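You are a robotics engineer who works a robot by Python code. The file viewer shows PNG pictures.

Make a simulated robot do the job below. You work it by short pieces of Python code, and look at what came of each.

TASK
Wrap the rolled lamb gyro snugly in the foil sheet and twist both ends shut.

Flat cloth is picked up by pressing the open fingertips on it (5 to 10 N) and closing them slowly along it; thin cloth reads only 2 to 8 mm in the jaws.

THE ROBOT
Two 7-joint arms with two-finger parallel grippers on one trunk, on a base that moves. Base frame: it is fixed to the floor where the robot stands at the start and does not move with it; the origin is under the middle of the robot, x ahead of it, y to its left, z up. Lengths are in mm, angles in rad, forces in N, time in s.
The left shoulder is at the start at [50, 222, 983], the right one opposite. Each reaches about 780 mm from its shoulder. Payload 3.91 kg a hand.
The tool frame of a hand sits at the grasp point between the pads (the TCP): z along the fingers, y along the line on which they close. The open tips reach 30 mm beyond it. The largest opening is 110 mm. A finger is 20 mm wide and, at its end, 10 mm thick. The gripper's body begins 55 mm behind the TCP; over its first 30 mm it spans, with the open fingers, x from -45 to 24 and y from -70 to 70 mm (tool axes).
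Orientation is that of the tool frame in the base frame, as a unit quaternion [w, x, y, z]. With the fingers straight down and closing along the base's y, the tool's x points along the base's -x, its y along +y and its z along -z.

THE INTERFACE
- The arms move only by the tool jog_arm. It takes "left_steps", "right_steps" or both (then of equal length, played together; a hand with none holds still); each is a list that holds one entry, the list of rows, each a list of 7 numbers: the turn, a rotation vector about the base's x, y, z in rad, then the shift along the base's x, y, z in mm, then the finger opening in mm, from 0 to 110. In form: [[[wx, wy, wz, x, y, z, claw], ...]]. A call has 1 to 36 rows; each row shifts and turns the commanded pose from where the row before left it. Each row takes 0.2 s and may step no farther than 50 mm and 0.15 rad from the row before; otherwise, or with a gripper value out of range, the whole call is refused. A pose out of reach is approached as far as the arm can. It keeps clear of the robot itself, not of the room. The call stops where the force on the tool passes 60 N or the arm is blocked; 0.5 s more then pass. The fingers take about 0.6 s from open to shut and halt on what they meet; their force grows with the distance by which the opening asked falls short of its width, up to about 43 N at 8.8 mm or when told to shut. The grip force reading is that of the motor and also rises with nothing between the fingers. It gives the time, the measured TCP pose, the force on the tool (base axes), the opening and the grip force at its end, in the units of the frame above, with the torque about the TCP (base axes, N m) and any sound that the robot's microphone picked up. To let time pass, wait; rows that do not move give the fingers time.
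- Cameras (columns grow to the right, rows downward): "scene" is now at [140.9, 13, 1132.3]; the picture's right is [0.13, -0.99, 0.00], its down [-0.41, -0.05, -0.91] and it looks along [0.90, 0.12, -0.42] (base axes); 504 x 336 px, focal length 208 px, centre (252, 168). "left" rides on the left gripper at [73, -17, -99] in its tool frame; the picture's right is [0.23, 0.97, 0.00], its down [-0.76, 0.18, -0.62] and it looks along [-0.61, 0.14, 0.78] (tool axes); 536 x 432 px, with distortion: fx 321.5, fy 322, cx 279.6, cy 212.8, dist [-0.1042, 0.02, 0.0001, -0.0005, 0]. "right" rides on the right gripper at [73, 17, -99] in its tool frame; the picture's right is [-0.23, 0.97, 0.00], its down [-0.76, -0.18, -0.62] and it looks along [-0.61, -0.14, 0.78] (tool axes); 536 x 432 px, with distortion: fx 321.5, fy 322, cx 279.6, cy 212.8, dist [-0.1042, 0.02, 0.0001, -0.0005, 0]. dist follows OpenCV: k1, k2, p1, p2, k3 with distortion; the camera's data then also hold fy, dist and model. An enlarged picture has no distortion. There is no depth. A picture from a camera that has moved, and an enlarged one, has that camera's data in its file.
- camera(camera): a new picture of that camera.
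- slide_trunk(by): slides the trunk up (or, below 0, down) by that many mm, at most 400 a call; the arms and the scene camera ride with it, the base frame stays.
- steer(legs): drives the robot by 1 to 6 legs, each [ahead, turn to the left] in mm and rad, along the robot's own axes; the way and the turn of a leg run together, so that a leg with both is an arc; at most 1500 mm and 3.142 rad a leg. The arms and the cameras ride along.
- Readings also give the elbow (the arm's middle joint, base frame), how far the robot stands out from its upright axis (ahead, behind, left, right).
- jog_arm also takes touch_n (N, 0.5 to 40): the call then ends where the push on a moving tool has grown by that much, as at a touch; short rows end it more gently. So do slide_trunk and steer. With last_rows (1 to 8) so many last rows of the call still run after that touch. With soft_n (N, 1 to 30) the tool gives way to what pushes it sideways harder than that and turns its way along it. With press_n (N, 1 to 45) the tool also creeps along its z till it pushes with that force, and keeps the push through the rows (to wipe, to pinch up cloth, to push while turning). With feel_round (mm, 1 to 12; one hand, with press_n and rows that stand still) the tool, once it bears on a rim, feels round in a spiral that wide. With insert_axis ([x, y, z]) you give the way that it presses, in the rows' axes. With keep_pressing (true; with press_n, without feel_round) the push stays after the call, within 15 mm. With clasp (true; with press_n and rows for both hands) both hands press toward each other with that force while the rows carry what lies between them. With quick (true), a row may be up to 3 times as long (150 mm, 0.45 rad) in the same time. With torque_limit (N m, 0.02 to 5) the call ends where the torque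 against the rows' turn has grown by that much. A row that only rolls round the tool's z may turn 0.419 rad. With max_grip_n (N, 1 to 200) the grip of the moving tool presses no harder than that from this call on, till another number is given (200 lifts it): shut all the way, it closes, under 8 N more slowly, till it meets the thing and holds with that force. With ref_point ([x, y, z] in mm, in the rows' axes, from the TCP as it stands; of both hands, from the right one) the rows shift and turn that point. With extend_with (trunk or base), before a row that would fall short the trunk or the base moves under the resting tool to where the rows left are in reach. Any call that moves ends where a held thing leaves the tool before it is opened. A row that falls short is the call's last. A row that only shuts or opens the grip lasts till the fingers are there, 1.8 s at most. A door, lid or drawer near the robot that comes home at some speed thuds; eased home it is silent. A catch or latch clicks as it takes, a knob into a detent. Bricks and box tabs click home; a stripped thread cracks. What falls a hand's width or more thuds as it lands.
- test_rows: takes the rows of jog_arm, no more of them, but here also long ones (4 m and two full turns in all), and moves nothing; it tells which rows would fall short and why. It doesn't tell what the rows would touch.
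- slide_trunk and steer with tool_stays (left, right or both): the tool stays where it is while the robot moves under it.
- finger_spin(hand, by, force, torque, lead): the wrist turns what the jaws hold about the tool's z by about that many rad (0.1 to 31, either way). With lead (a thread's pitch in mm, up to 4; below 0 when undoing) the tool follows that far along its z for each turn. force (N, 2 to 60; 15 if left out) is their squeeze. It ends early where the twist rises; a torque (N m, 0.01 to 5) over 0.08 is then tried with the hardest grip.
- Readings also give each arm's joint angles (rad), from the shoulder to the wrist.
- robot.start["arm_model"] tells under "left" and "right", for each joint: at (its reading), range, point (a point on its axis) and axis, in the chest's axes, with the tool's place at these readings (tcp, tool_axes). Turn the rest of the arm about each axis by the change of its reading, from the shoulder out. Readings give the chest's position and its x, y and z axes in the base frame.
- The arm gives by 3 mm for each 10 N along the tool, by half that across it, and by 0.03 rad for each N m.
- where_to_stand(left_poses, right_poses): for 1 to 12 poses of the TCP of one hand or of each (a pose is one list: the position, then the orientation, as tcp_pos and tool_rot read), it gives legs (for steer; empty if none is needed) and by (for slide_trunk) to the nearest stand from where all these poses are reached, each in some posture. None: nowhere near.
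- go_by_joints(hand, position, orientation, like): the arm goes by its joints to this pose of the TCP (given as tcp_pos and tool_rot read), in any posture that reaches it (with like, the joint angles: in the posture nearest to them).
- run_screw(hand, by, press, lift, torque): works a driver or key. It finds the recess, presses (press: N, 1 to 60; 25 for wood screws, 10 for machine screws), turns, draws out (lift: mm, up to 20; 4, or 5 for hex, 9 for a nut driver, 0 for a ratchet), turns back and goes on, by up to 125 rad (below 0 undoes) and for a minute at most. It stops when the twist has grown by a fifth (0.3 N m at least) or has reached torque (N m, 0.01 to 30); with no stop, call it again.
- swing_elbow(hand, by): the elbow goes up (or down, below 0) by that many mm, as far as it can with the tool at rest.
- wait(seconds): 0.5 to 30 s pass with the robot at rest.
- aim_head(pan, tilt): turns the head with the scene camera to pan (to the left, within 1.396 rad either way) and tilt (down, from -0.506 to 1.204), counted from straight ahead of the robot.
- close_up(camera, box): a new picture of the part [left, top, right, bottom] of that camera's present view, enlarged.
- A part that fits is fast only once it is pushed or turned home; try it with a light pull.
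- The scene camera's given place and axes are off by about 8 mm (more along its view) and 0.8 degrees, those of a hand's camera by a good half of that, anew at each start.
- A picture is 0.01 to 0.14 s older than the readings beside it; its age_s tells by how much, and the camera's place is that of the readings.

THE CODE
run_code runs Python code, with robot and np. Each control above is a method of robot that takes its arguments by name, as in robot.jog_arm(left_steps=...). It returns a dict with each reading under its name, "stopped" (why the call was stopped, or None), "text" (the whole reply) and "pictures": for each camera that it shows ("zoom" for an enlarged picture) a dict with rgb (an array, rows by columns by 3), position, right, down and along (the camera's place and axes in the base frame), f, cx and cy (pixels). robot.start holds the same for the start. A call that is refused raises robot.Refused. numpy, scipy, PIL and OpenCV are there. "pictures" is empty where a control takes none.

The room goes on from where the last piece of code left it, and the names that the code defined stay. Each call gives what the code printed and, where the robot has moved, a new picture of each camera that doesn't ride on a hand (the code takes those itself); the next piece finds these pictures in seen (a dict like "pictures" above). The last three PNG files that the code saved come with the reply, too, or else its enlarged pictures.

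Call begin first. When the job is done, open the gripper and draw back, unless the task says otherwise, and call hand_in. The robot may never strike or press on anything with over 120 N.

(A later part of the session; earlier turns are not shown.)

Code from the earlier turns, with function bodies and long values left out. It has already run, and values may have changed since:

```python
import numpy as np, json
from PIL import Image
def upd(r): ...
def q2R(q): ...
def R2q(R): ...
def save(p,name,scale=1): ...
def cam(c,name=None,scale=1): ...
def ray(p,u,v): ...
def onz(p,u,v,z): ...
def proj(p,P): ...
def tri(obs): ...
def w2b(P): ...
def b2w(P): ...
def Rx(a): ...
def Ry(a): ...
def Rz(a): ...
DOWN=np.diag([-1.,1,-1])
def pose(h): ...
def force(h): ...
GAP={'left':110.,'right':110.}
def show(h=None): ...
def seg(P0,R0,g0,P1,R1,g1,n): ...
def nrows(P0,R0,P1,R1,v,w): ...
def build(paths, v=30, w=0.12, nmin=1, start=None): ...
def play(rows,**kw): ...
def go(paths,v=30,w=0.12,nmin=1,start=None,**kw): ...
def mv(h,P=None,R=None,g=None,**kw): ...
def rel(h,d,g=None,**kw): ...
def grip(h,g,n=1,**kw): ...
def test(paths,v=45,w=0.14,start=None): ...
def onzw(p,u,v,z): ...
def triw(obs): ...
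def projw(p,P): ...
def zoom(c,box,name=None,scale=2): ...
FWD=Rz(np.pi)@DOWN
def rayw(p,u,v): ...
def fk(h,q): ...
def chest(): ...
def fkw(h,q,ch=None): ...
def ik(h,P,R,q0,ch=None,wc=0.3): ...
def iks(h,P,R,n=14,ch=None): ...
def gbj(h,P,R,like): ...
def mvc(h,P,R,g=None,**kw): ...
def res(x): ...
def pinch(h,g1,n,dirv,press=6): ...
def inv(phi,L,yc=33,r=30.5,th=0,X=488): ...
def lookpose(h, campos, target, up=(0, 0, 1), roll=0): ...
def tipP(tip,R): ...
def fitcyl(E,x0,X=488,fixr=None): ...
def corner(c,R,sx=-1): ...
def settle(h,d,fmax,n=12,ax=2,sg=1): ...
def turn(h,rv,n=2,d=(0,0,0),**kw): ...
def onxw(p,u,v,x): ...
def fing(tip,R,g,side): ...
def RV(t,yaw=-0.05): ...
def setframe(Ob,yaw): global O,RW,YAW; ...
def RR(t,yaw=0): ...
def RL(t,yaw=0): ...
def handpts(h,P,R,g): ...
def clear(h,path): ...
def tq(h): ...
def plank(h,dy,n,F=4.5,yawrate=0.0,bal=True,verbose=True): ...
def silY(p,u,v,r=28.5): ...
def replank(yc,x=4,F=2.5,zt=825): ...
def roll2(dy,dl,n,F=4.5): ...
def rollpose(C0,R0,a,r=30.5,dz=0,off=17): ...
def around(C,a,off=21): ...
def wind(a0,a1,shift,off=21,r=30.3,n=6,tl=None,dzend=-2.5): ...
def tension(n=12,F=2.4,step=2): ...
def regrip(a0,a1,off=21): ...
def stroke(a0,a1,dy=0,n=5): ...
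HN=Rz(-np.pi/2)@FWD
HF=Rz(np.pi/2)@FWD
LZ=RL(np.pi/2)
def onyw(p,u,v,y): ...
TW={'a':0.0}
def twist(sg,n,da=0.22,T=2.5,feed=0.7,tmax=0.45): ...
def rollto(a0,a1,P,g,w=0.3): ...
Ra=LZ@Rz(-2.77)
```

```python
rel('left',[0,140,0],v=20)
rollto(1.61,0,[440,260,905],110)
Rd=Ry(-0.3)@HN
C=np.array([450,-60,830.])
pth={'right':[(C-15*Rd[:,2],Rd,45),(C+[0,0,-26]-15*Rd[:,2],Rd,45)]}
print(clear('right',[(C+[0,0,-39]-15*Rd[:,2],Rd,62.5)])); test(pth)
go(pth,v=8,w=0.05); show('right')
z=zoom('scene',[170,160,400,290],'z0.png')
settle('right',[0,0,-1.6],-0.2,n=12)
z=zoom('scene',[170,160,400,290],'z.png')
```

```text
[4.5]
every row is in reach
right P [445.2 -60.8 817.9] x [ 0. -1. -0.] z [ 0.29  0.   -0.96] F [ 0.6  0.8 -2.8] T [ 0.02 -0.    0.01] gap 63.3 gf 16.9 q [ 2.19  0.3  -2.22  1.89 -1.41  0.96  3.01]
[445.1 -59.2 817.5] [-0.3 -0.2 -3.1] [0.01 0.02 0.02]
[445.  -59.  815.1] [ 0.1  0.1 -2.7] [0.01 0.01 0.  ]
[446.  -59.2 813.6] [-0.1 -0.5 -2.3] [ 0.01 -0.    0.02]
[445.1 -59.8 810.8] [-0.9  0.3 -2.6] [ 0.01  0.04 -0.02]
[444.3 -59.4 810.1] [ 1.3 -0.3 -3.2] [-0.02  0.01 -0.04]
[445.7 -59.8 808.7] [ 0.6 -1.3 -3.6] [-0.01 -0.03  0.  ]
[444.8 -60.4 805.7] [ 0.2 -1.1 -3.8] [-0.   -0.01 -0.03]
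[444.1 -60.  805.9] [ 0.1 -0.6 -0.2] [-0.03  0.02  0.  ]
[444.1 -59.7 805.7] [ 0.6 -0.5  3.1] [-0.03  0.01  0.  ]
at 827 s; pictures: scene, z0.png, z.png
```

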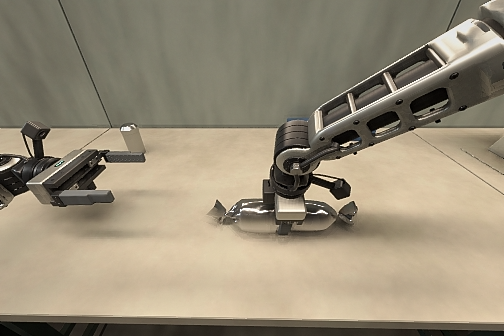

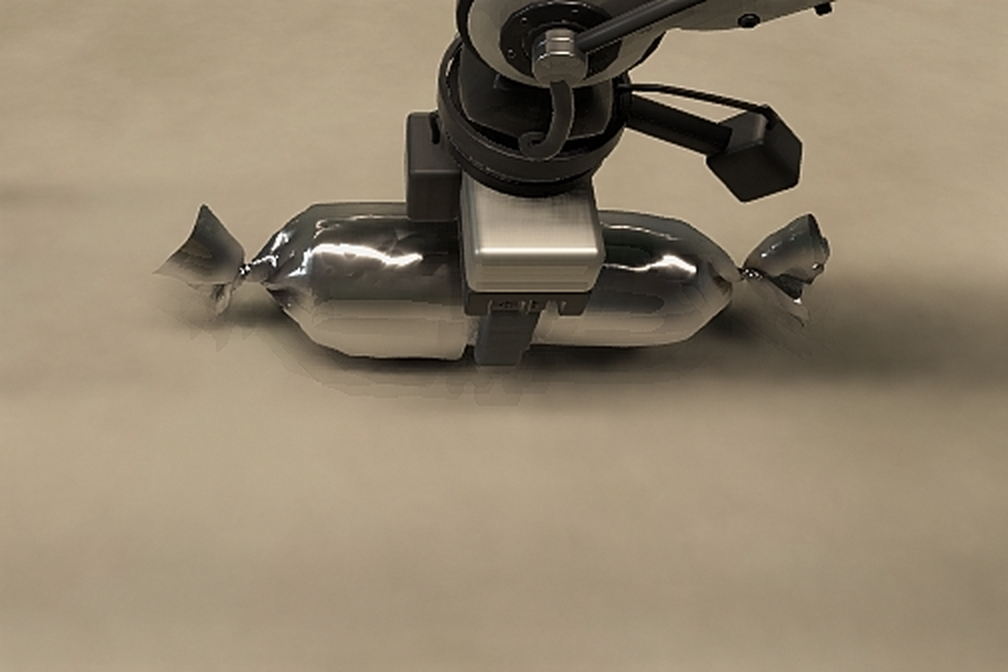

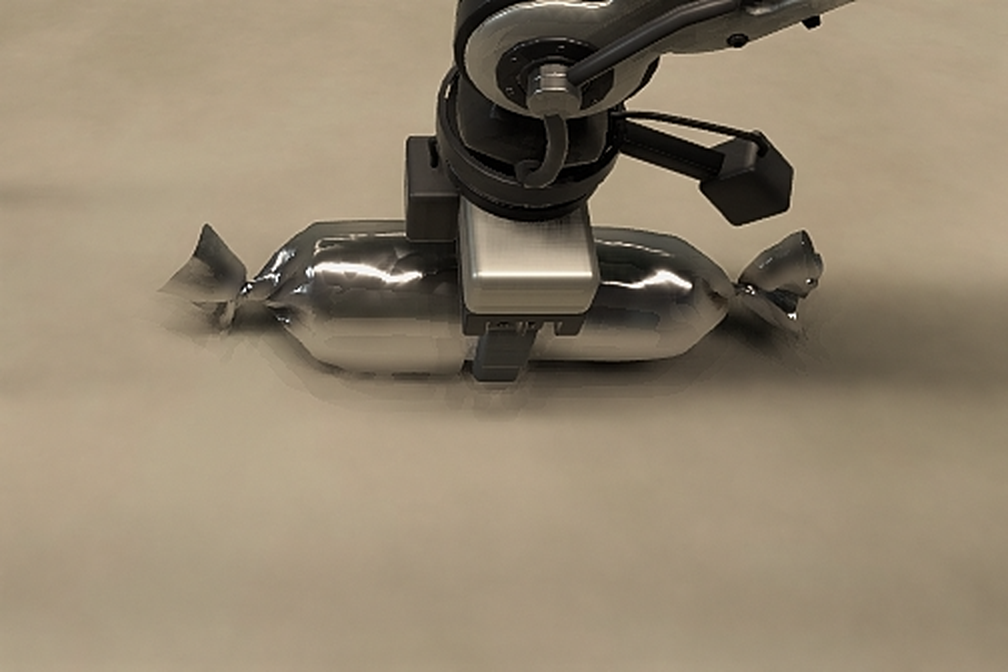

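```python
rel('right',[0,0,0.8])
P,R=pose('right'); C=P+15*R[:,2]
GAP['right']=62; grip('right',70,n=4)
R1=Ry(-0.15)@HN
go({'right':[(C-22*R1[:,2],R1,76),(C+[0,0,45],HN,90),(C+[0,0,110],HN,100)]},v=5,w=0.04)
go({'right':[([430,-280,940],Rz(-0.6)@FWD,110)]},v=25)
upd(robot.wait(seconds=2))
z=zoom('scene',[195,165,375,265],'z.png')
```

```text
at 838 s; pictures: scene, z.png
```

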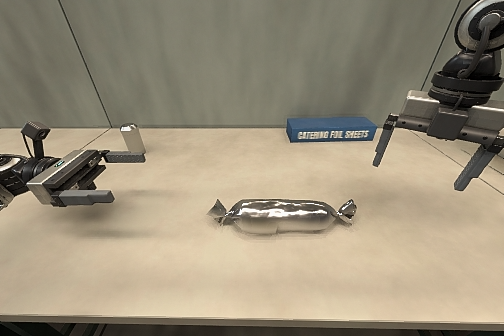

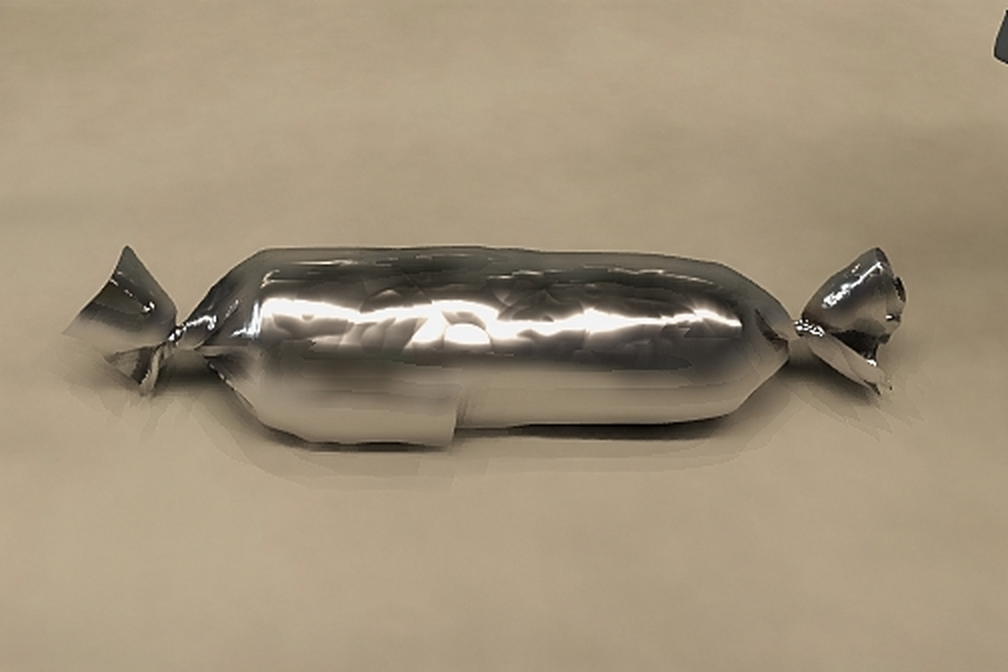

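```python
z=zoom('scene',[250,205,310,245],'z.png')
Rv=Ry(-0.35)@DOWN
pth={'right':[([420,-200,930],Rz(np.pi/2)@FWD,110),([400,-100,900],DOWN,110),([410,-60,850],Rv,110)]}
print(clear('right',pth['right'])); r=test(pth)
if 'every row' in r['text']:
    go(pth,v=25); show('right')
    pr=cam('right'); Image.fromarray(pr['rgb'][::-1,::-1]).resize((965,778),Image.LANCZOS).save('r.png')
```

```text
[140.0, 110.0, 58.4]
every row is in reach
right P [408.9 -60.2 851.2] x [-0.94 -0.   -0.34] z [ 0.34  0.   -0.94] F [ 0.5 -0.5  0.7] T [ 0.02 -0.01 -0.03] gap 108.6 gf 0.0 q [ 1.95  0.48 -1.8   2.05 -1.65  1.37 -1.57]
at 846 s; pictures: scene, z.png, r.png
```

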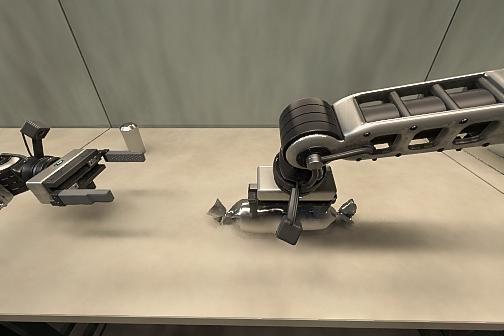

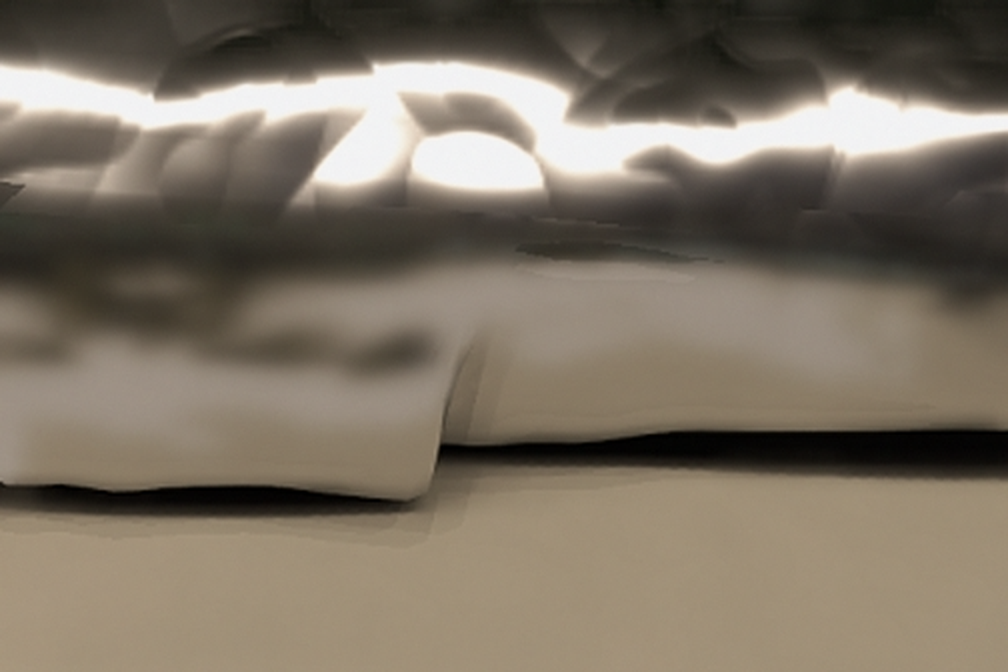

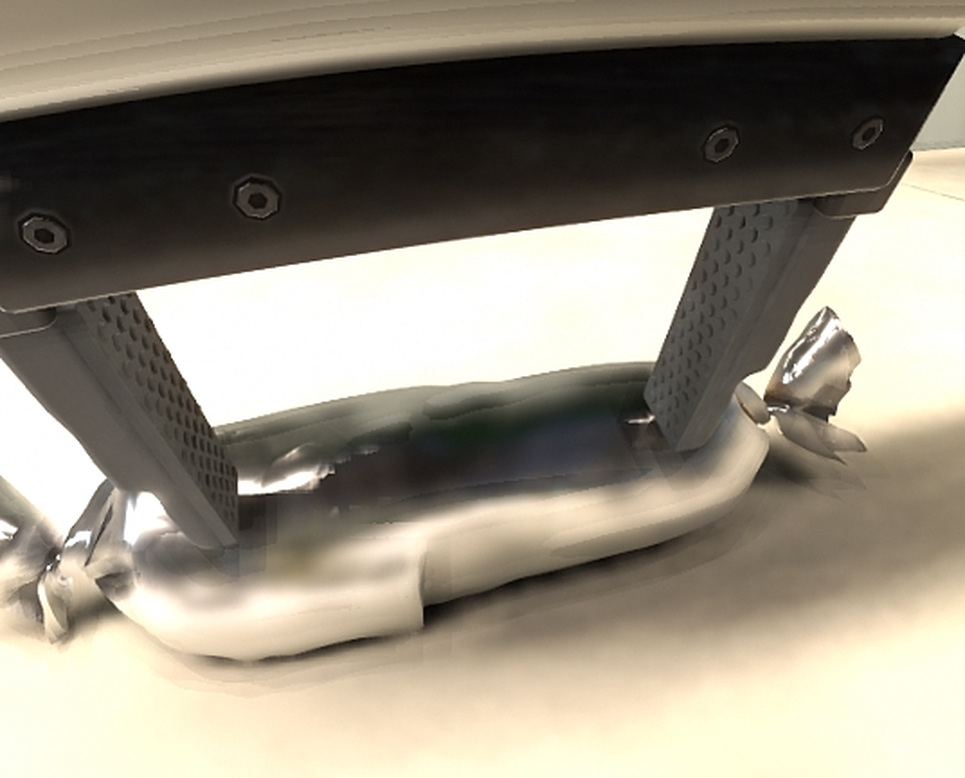

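```python
show('right'); show('left')
rel('right',[0,0,90])
show('right')
zoom('scene',[195,165,375,265],'z1.png')
cam('right','r1.png',2)
```

```text
right P [408.9 -60.2 851.2] x [-0.94 -0.   -0.34] z [ 0.34  0.   -0.94] F [ 0.5 -0.5  0.7] T [ 0.02 -0.01 -0.03] gap 108.6 gf 0.0 q [ 1.95  0.48 -1.8   2.05 -1.65  1.37 -1.57]
left P [440.1 259.6 905.4] x [0. 0. 1.] z [ 0. -1.  0.] F [-0.3  0.1 -0.6] T [0.03 0.01 0.01] gap 109.3 gf 0.0 q [ 0.67  1.09 -0.57  1.49 -0.4   1.39 -1.45]
right P [407.9 -61.8 943. ] x [-0.94 -0.   -0.34] z [ 0.34  0.   -0.94] F [ 0.1 -0.5 -0.2] T [-0.03  0.01 -0.03] gap 108.6 gf 0.1 q [ 2.09  0.49 -1.66  1.96 -1.44  1.51 -1.69]
at 847 s; pictures: scene, z1.png, r1.png
```

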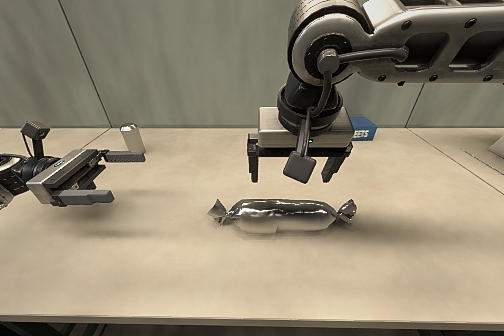

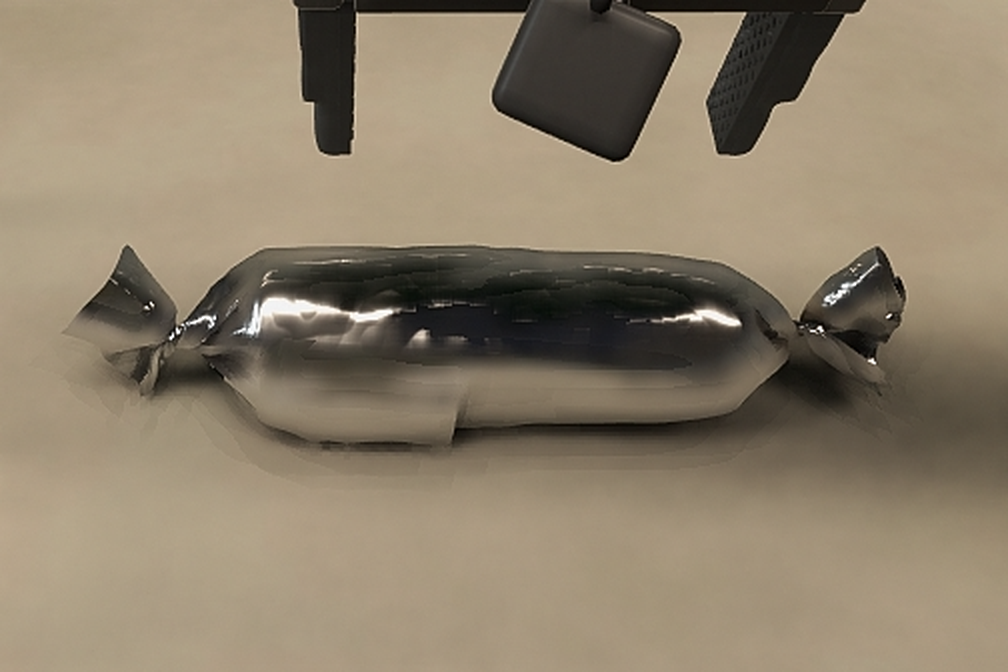

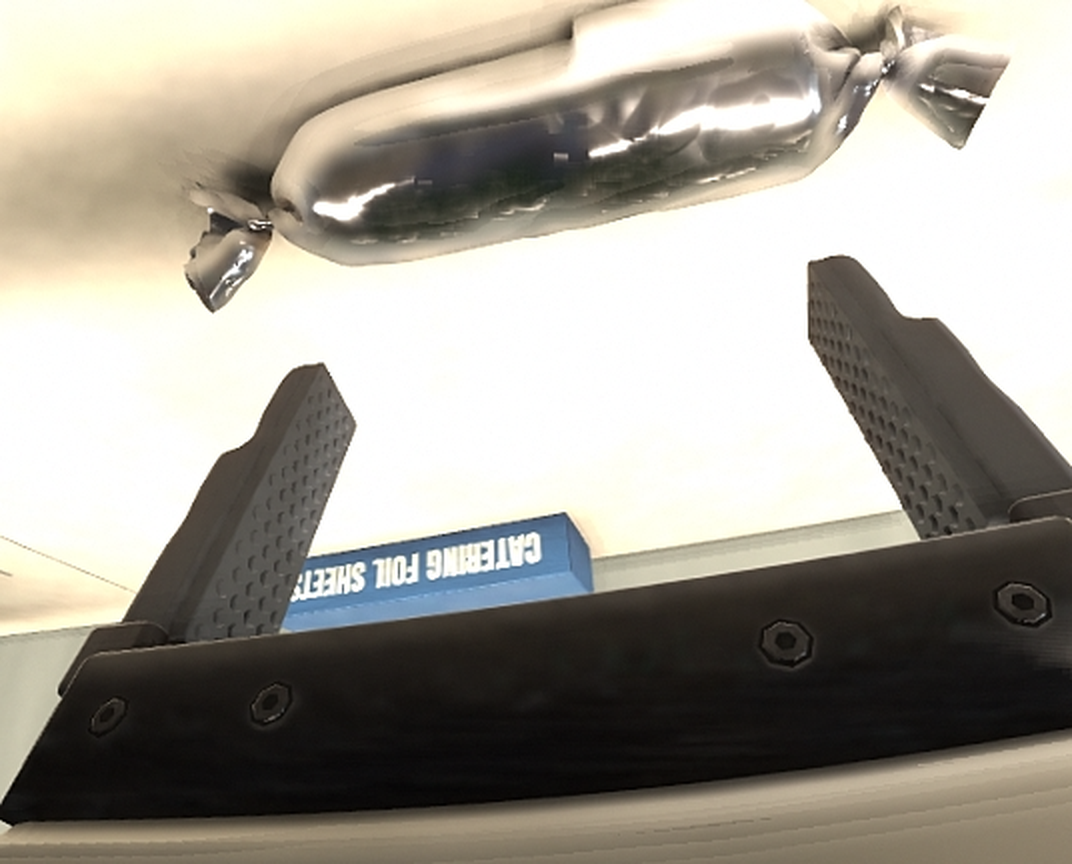

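```python
import inspect
R1=Rz(0.75)@Ry(-0.65)@DOWN
path={'right':[(np.array([350,-120,930.]),R1,110),(np.array([338,-125,818.]),R1,110)]}
test(path)
```

```text
right hand would fall short: row 8, 9 (row 8: joint 4 at its end (1 is at the shoulder); short by 29.0 mm and 0.0 rad; the last pose is in reach with the trunk moved by -100.0 mm; with extend_with the robot looks for a place from which the rows are in reach)
at 847 s; pictures: scene
```

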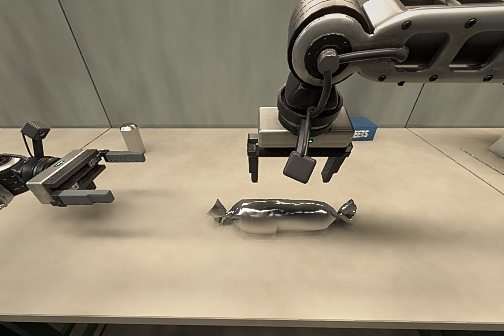

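```python
for yaw,til,P in [(0.75,-0.35,[360,-110,825]),(1.1,-0.35,[375,-135,830]),(1.1,-0.5,[375,-160,830]),(0.5,-0.45,[355,-90,820])]:
    R1=Rz(yaw)@Ry(til)@DOWN
    P=np.array(P,float)
    print(yaw,til,P, 'cam',np.round(P+R1@[73,17,-99]))
    test({'right':[(P+[15,0,70],R1,110),(P,R1,110)]})
```

```text
0.75 -0.35 [ 360. -110.  825.] cam [ 273. -167.  893.]
every row is in reach
1.1 -0.35 [ 375. -135.  830.] cam [ 313. -219.  898.]
every row is in reach
1.1 -0.5 [ 375. -160.  830.] cam [ 309. -252.  882.]
right hand would fall short: row 8 (row 8: joint 7 at its end (1 is at the shoulder); short by 10.0 mm and 0.087 rad; another posture of the arm reaches the last pose; with extend_with the robot looks for a place from which the rows are in reach)
0.5 -0.45 [355. -90. 820.] cam [ 251. -127.  877.]
every row is in reach
at 847 s; pictures: scene
```

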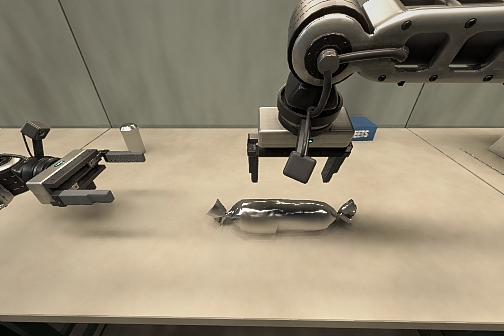

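```python
R1=Rz(0.75)@Ry(-0.35)@DOWN
P=np.array([350,-108,818.])
path={'right':[(P+[15,0,80],R1,110),(P,R1,110)]}
test(path)
go(path,v=25,w=0.1)
show('right')
p=cam('right','r1.png',2)
def projw(p,Pw):
    Pb=toB(Pw) if 'toB' in globals() else None
    return Pb
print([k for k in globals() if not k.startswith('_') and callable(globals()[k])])
```

```text
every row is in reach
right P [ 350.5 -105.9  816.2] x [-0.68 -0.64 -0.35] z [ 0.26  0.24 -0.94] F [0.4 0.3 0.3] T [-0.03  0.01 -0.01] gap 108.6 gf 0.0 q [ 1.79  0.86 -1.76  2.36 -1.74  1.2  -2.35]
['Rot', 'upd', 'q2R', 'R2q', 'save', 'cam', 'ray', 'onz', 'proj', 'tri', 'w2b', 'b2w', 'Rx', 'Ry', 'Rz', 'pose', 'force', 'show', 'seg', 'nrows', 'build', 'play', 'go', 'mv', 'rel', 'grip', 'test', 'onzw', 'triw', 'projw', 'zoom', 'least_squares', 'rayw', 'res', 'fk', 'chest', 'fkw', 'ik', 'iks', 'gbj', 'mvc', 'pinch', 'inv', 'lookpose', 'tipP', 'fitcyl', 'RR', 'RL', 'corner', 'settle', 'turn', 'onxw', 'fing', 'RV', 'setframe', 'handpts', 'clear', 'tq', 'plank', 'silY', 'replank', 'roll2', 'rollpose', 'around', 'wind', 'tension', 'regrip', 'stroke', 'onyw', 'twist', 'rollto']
at 849 s; pictures: scene, r1.png
```

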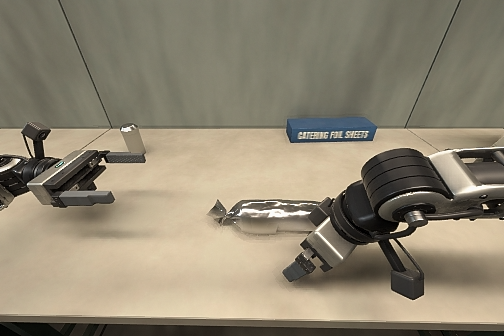

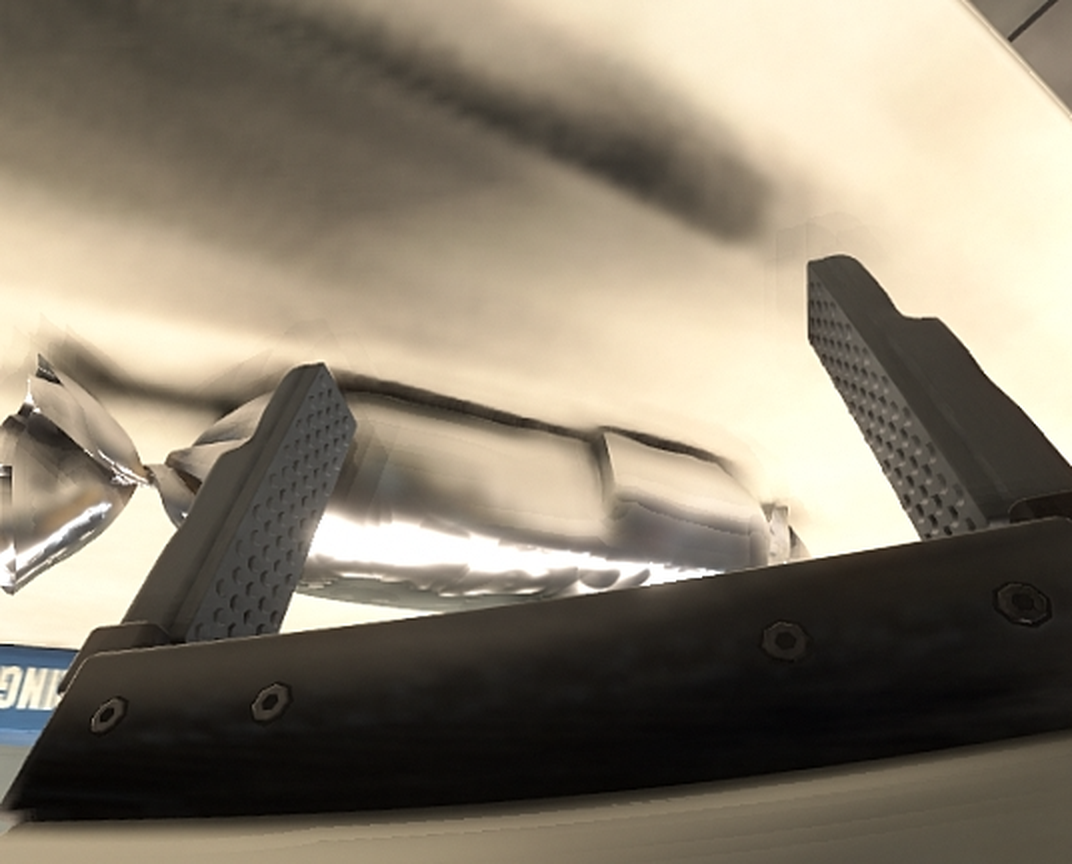

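```python
z=robot.close_up(camera='right',box=[255,195,365,290])['pictures']['zoom']['rgb']
from PIL import Image
im=Image.fromarray(z[::-1,::-1]).resize((z.shape[1]*2,z.shape[0]*2),Image.BICUBIC); im.save('z1.png')
```

```text
at 849 s; pictures: z1.png
```

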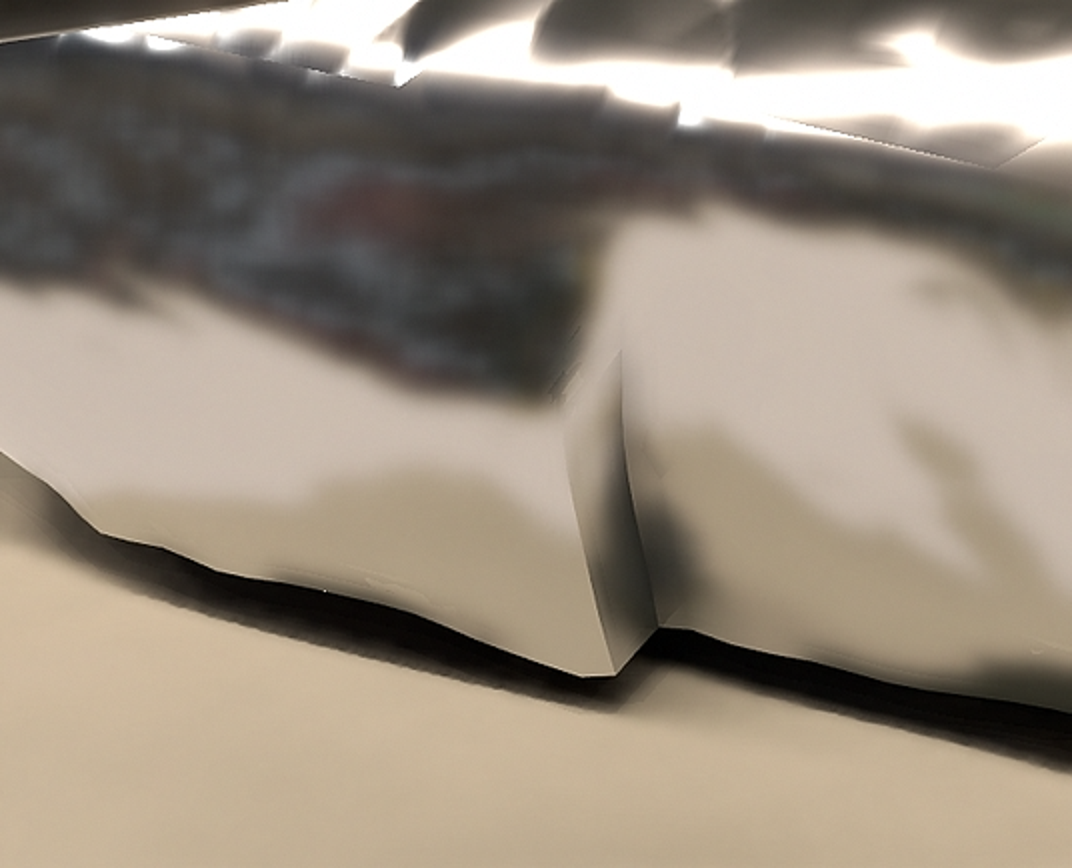

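```python
Rp=Ry(-0.35)@HF
C=np.array([449,-32,791.])
zt=Rp[:,2]
Pg=C-19*zt
path={'right':[(np.array([370,-100,900.]),Rz(0.5)@Ry(-0.3)@DOWN,100),(np.array([420,-50,905.]),Rz(-0.5)@DOWN,90),(Pg-70*zt,Rp,80)]}
test(path)
go(path,v=30,w=0.13)
mvc('right',Pg-60*zt,Rp,80)
show('right')
cam('right','r1.png',2)
zoom('scene',[195,165,375,265],'z1.png')
```

```text
every row is in reach
right P [422.6 -33.  865.2] x [-0.  1. -0.] z [ 0.35 -0.   -0.94] F [0.6 0.3 0.2] T [ 0.03  0.02 -0.01] gap 80.0 gf 0.1 q [ 2.08  0.36 -1.9   1.94 -1.53  1.26 -0.02]
at 855 s; pictures: scene, r1.png, z1.png
```

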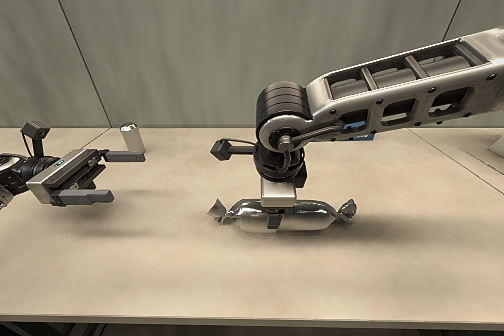

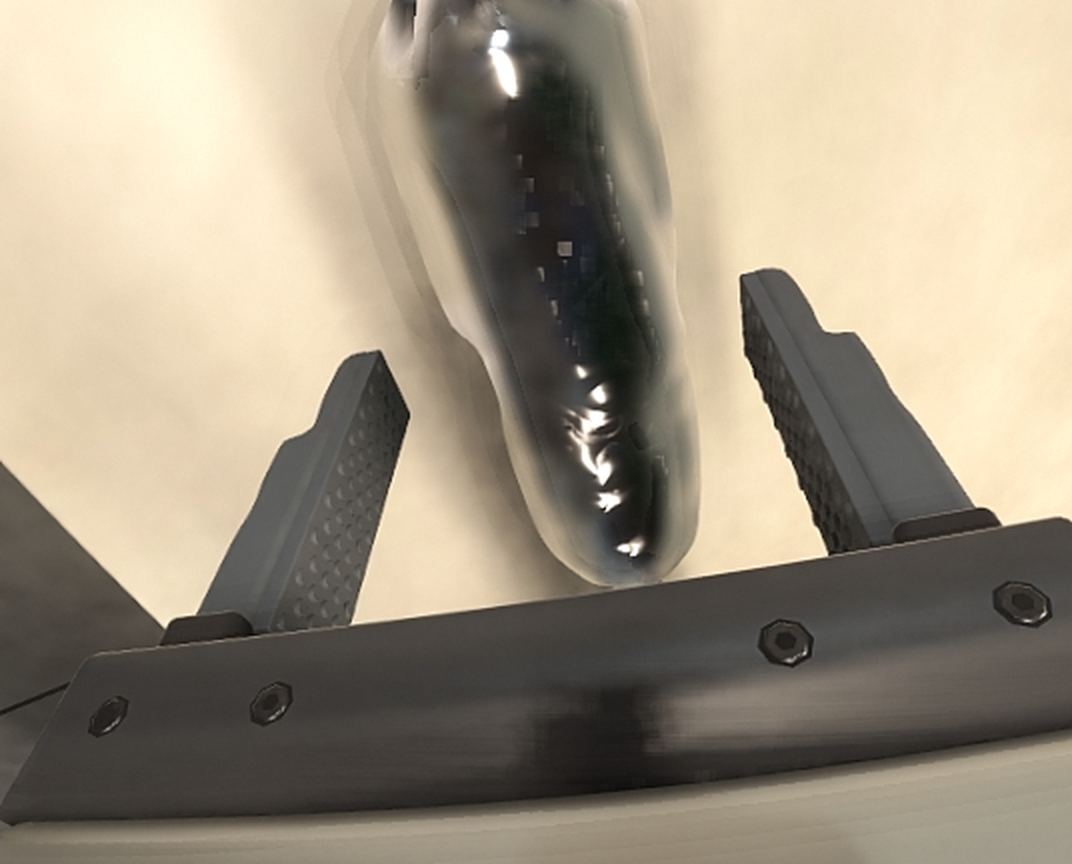

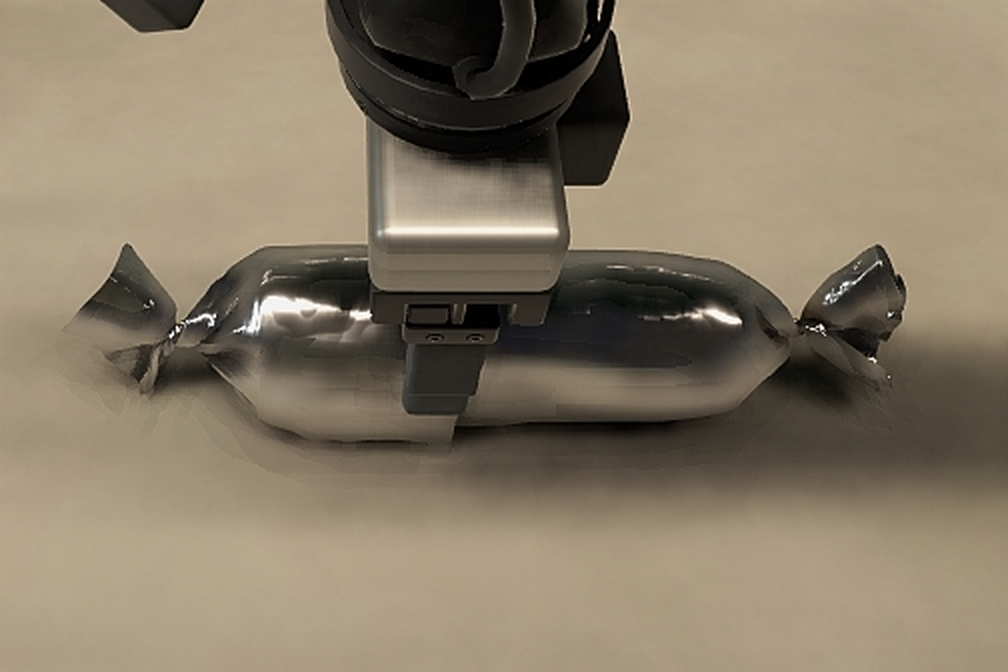

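```python
r=mv('right',Pg,Rp,80,v=12,touch_n=4)
print(r['stopped'] if r else None)
show('right')
cam('right','r1.png',2)
zoom('scene',[195,165,375,265],'z1.png')
```

```text
None
right P [442.9 -32.9 807.4] x [-0.  1. -0.] z [ 0.34 -0.   -0.94] F [-0.2  0.2 -0.1] T [-0.01  0.   -0.02] gap 80.0 gf 0.1 q [ 1.96  0.32 -1.98  1.88 -1.66  1.18 -0.01]
at 858 s; pictures: scene, r1.png, z1.png
```

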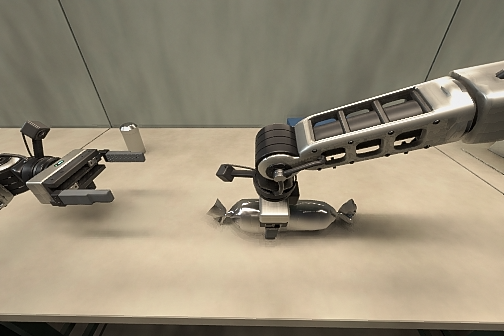

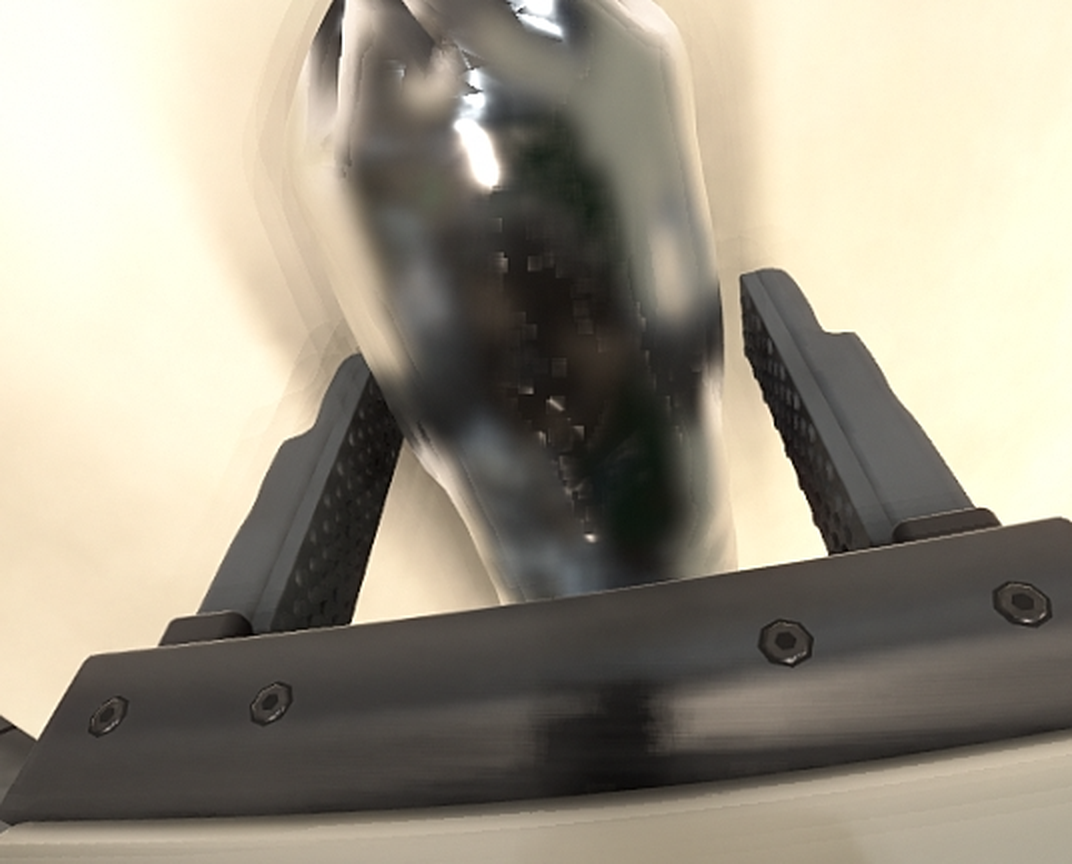

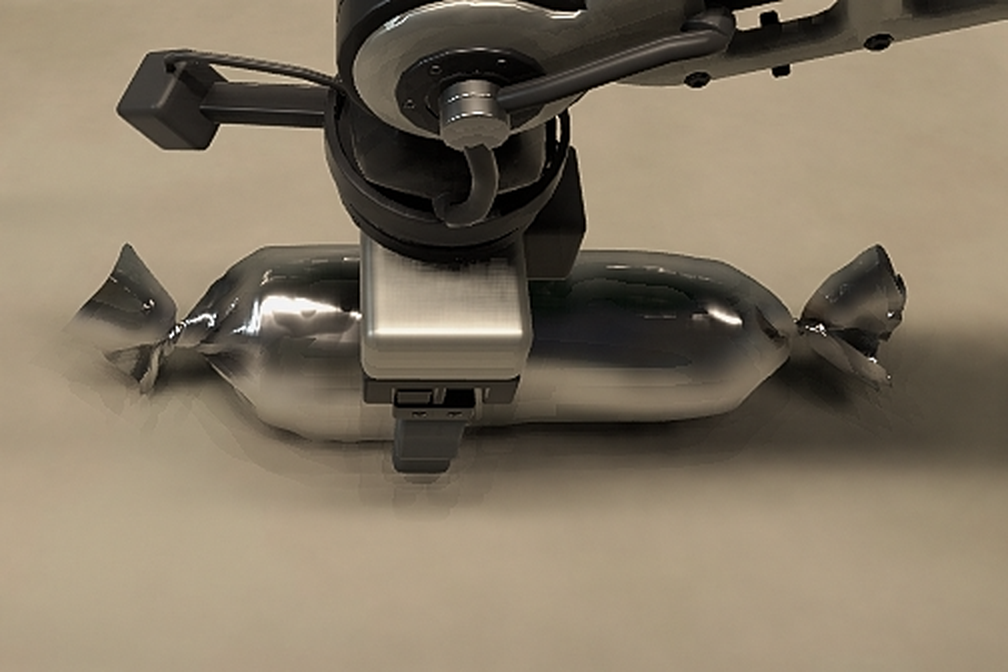

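```python
rel('right',[0,-3,0],v=5)
for g in [74,68,63,58]:
    grip('right',g,n=2,max_grip_n=10)
    show('right')
cam('right','r1.png',2)
zoom('scene',[195,165,375,265],'z1.png')
```

```text
right P [441.9 -35.  808.2] x [-0.  1. -0.] z [ 0.34 -0.   -0.94] F [ 0.2 -0.1  0.2] T [-0.01  0.04  0.01] gap 74.3 gf 0.1 q [ 1.96  0.34 -1.98  1.88 -1.66  1.18 -0.01]
right P [441.9 -35.  808.2] x [-0.  1. -0.] z [ 0.34 -0.   -0.94] F [ 0.2 -0.2 -0.3] T [0.01 0.02 0.01] gap 67.8 gf 0.1 q [ 1.96  0.34 -1.98  1.88 -1.66  1.18 -0.01]
right P [442.2 -35.  808.4] x [-0.  1. -0.] z [ 0.34  0.   -0.94] F [-0.  -0.3 -0.4] T [0.   0.01 0.  ] gap 64.0 gf 8.3 q [ 1.96  0.34 -1.98  1.88 -1.66  1.18 -0.01]
right P [442.2 -35.  808.4] x [-0.  1. -0.] z [ 0.34  0.   -0.94] F [0.6 0.2 0.4] T [ 0.04 -0.02  0.  ] gap 64.0 gf 7.8 q [ 1.96  0.34 -1.98  1.88 -1.66  1.18 -0.01]
at 861 s; pictures: scene, r1.png, z1.png
```

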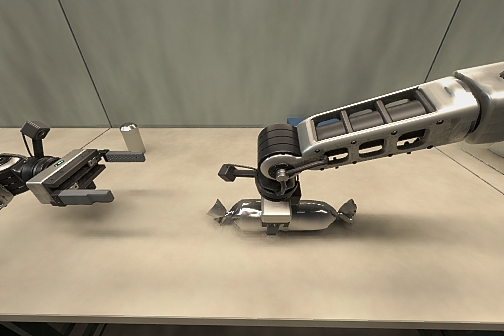

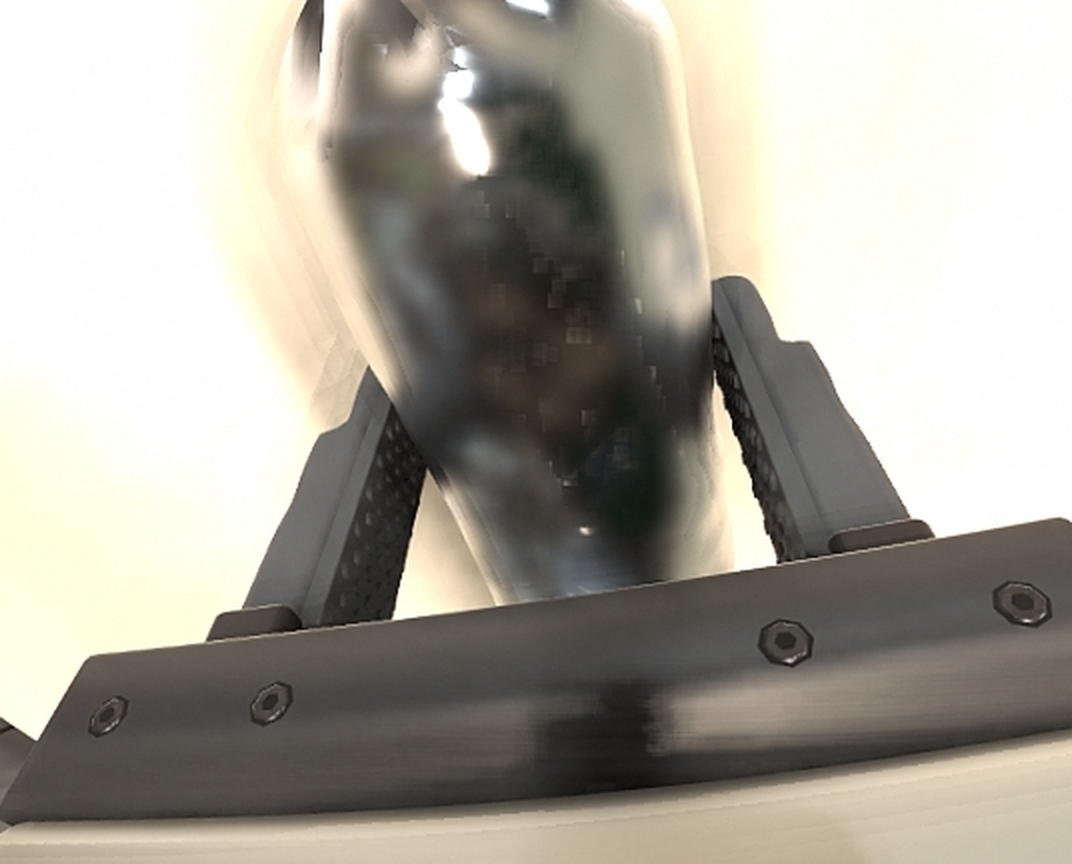

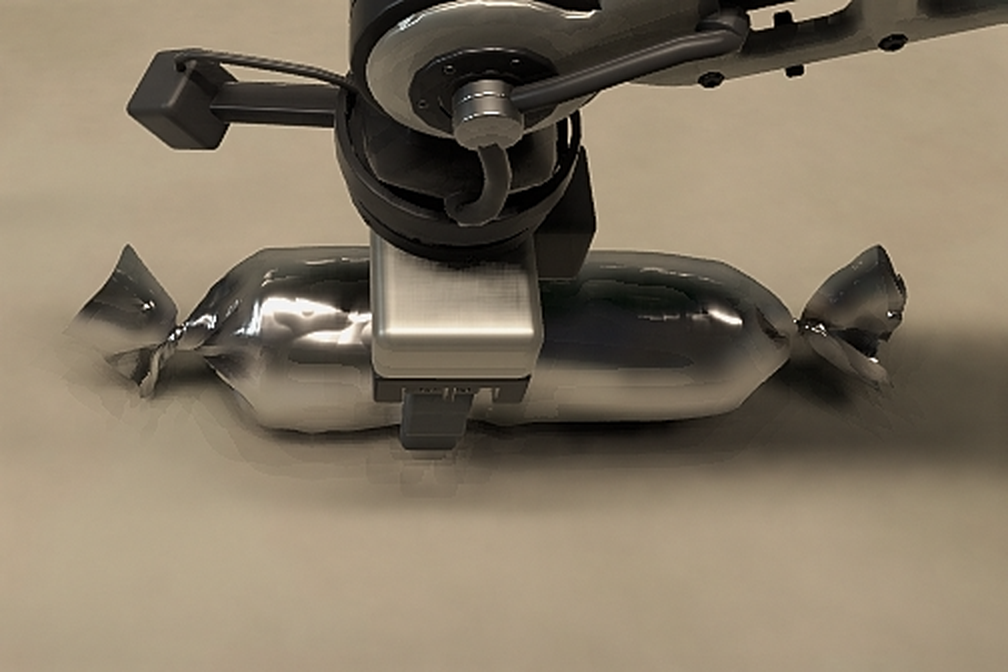

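```python
grip('right',50,n=3,max_grip_n=14); show('right')
for g in [66,72,80]:
    grip('right',g,n=1)
P0,R0=pose('right')[:2]
mv('right',P0-100*zt,Rp,80,v=20)
show('right')
cam('right','r1.png',2)
zoom('scene',[195,165,375,265],'z1.png')
```

```text
right P [442.2 -35.  808.4] x [-0.  1. -0.] z [ 0.34  0.   -0.94] F [0.5 0.1 0.2] T [0.02 0.02 0.02] gap 63.9 gf 12.4 q [ 1.96  0.34 -1.98  1.88 -1.66  1.18 -0.01]
right P [407.7 -34.6 902.8] x [-0.  1. -0.] z [ 0.34  0.   -0.94] F [-0.5 -0.1 -0.5] T [0.   0.01 0.02] gap 80.0 gf 0.0 q [ 2.14  0.39 -1.83  1.95 -1.44  1.34 -0.05]
at 865 s; pictures: scene, r1.png, z1.png
```

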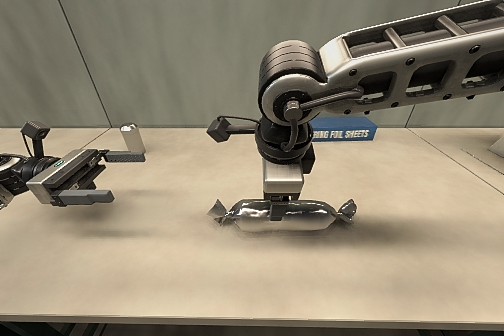

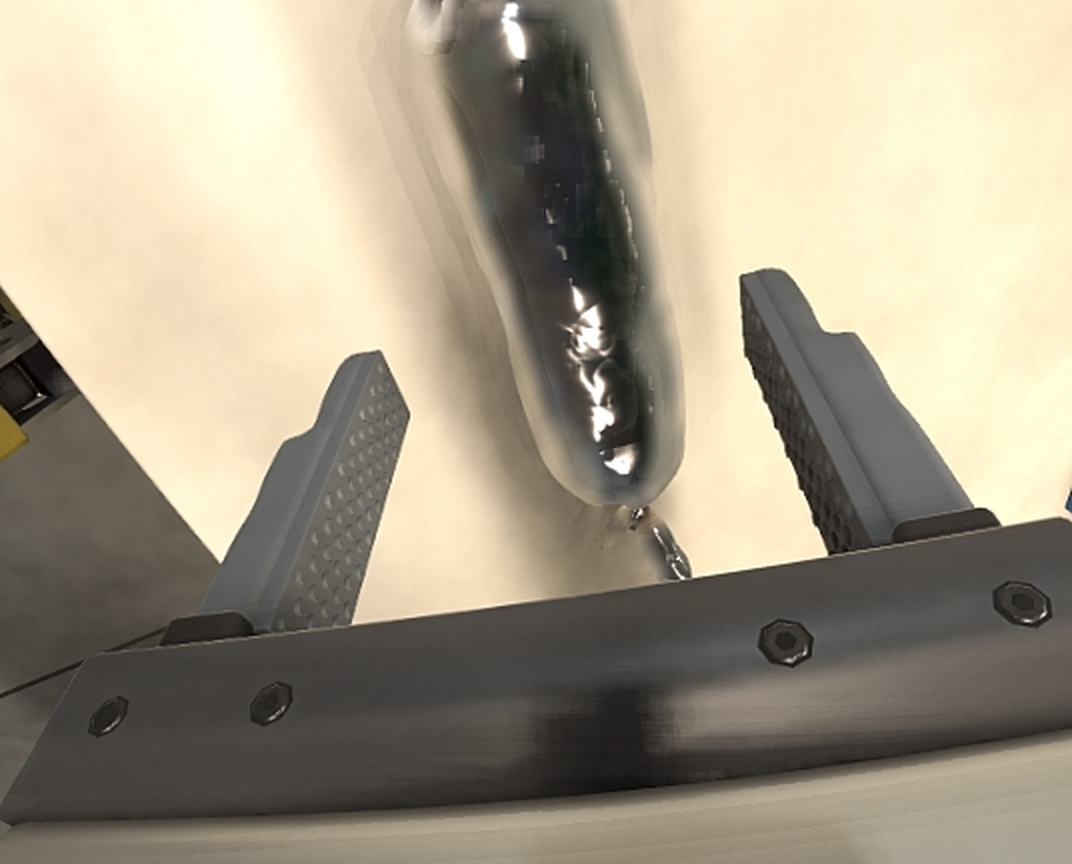

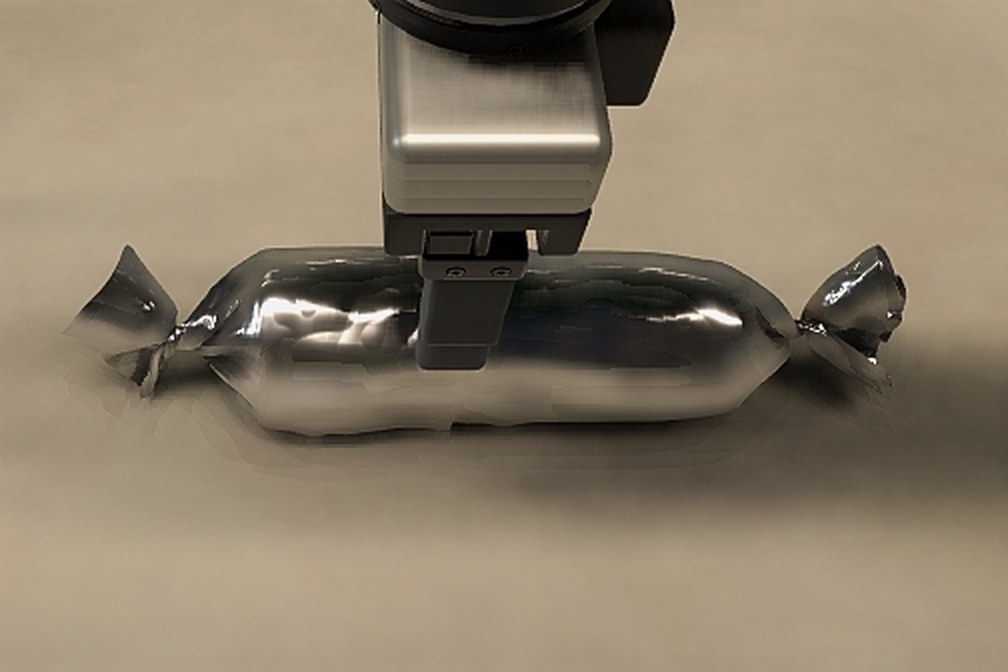

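```python
Pg2=np.array([442.3,0,808.5])
mvc('right',Pg2-65*zt,Rp,80)
r=mv('right',Pg2,Rp,80,v=12,touch_n=4); print(r['stopped'] if r else None)
show('right')
for g in [74,68,63,56]:
    grip('right',g,n=2,max_grip_n=10)
    show('right')
zoom('scene',[195,165,375,265],'z0.png')
for g in [67,73,82]:
    grip('right',g,n=1)
P0=pose('right')[0]
mv('right',P0-100*zt,Rp,82,v=20)
rel('right',[0,0,40])
show('right')
cam('right','r1.png',2)
zoom('scene',[195,165,375,265],'z1.png')
```

```text
None
right P [442.4  -0.4 807.7] x [-0.  1. -0.] z [ 0.34  0.   -0.94] F [0.3 0.3 0.2] T [ 0.    0.   -0.01] gap 80.0 gf 0.0 q [ 1.96  0.22 -1.97  1.8  -1.62  1.19  0.02]
right P [442.5  -0.3 807.7] x [-0.  1. -0.] z [ 0.34  0.   -0.94] F [-0.1 -0.3  0.4] T [0. 0. 0.] gap 73.8 gf 0.1 q [ 1.96  0.22 -1.97  1.8  -1.62  1.19  0.02]
right P [442.5  -0.3 807.7] x [-0.  1. -0.] z [ 0.34  0.   -0.94] F [-0.7 -0.  -0.3] T [-0.   -0.03  0.01] gap 67.9 gf 0.1 q [ 1.96  0.22 -1.97  1.8  -1.62  1.19  0.02]
right P [442.7  -0.3 807.8] x [-0.  1. -0.] z [ 0.34  0.   -0.94] F [ 0.6 -0.7 -0.1] T [-0.03 -0.02  0.01] gap 64.5 gf 10.4 q [ 1.96  0.22 -1.97  1.8  -1.63  1.19  0.02]
right P [442.7  -0.3 807.8] x [-0.  1. -0.] z [ 0.34  0.   -0.94] F [ 0.1 -0.5 -0.5] T [0.   0.   0.03] gap 64.5 gf 11.1 q [ 1.96  0.22 -1.97  1.8  -1.63  1.19  0.02]
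right P [408.4   0.2 942. ] x [-0.  1. -0.] z [ 0.35 -0.   -0.94] F [ 0.3 -0.   0.6] T [-0.01 -0.03 -0.05] gap 81.6 gf 0.0 q [ 2.18  0.28 -1.76  1.82 -1.35  1.4  -0.07]
at 876 s; pictures: scene, z0.png, r1.png, z1.png
```

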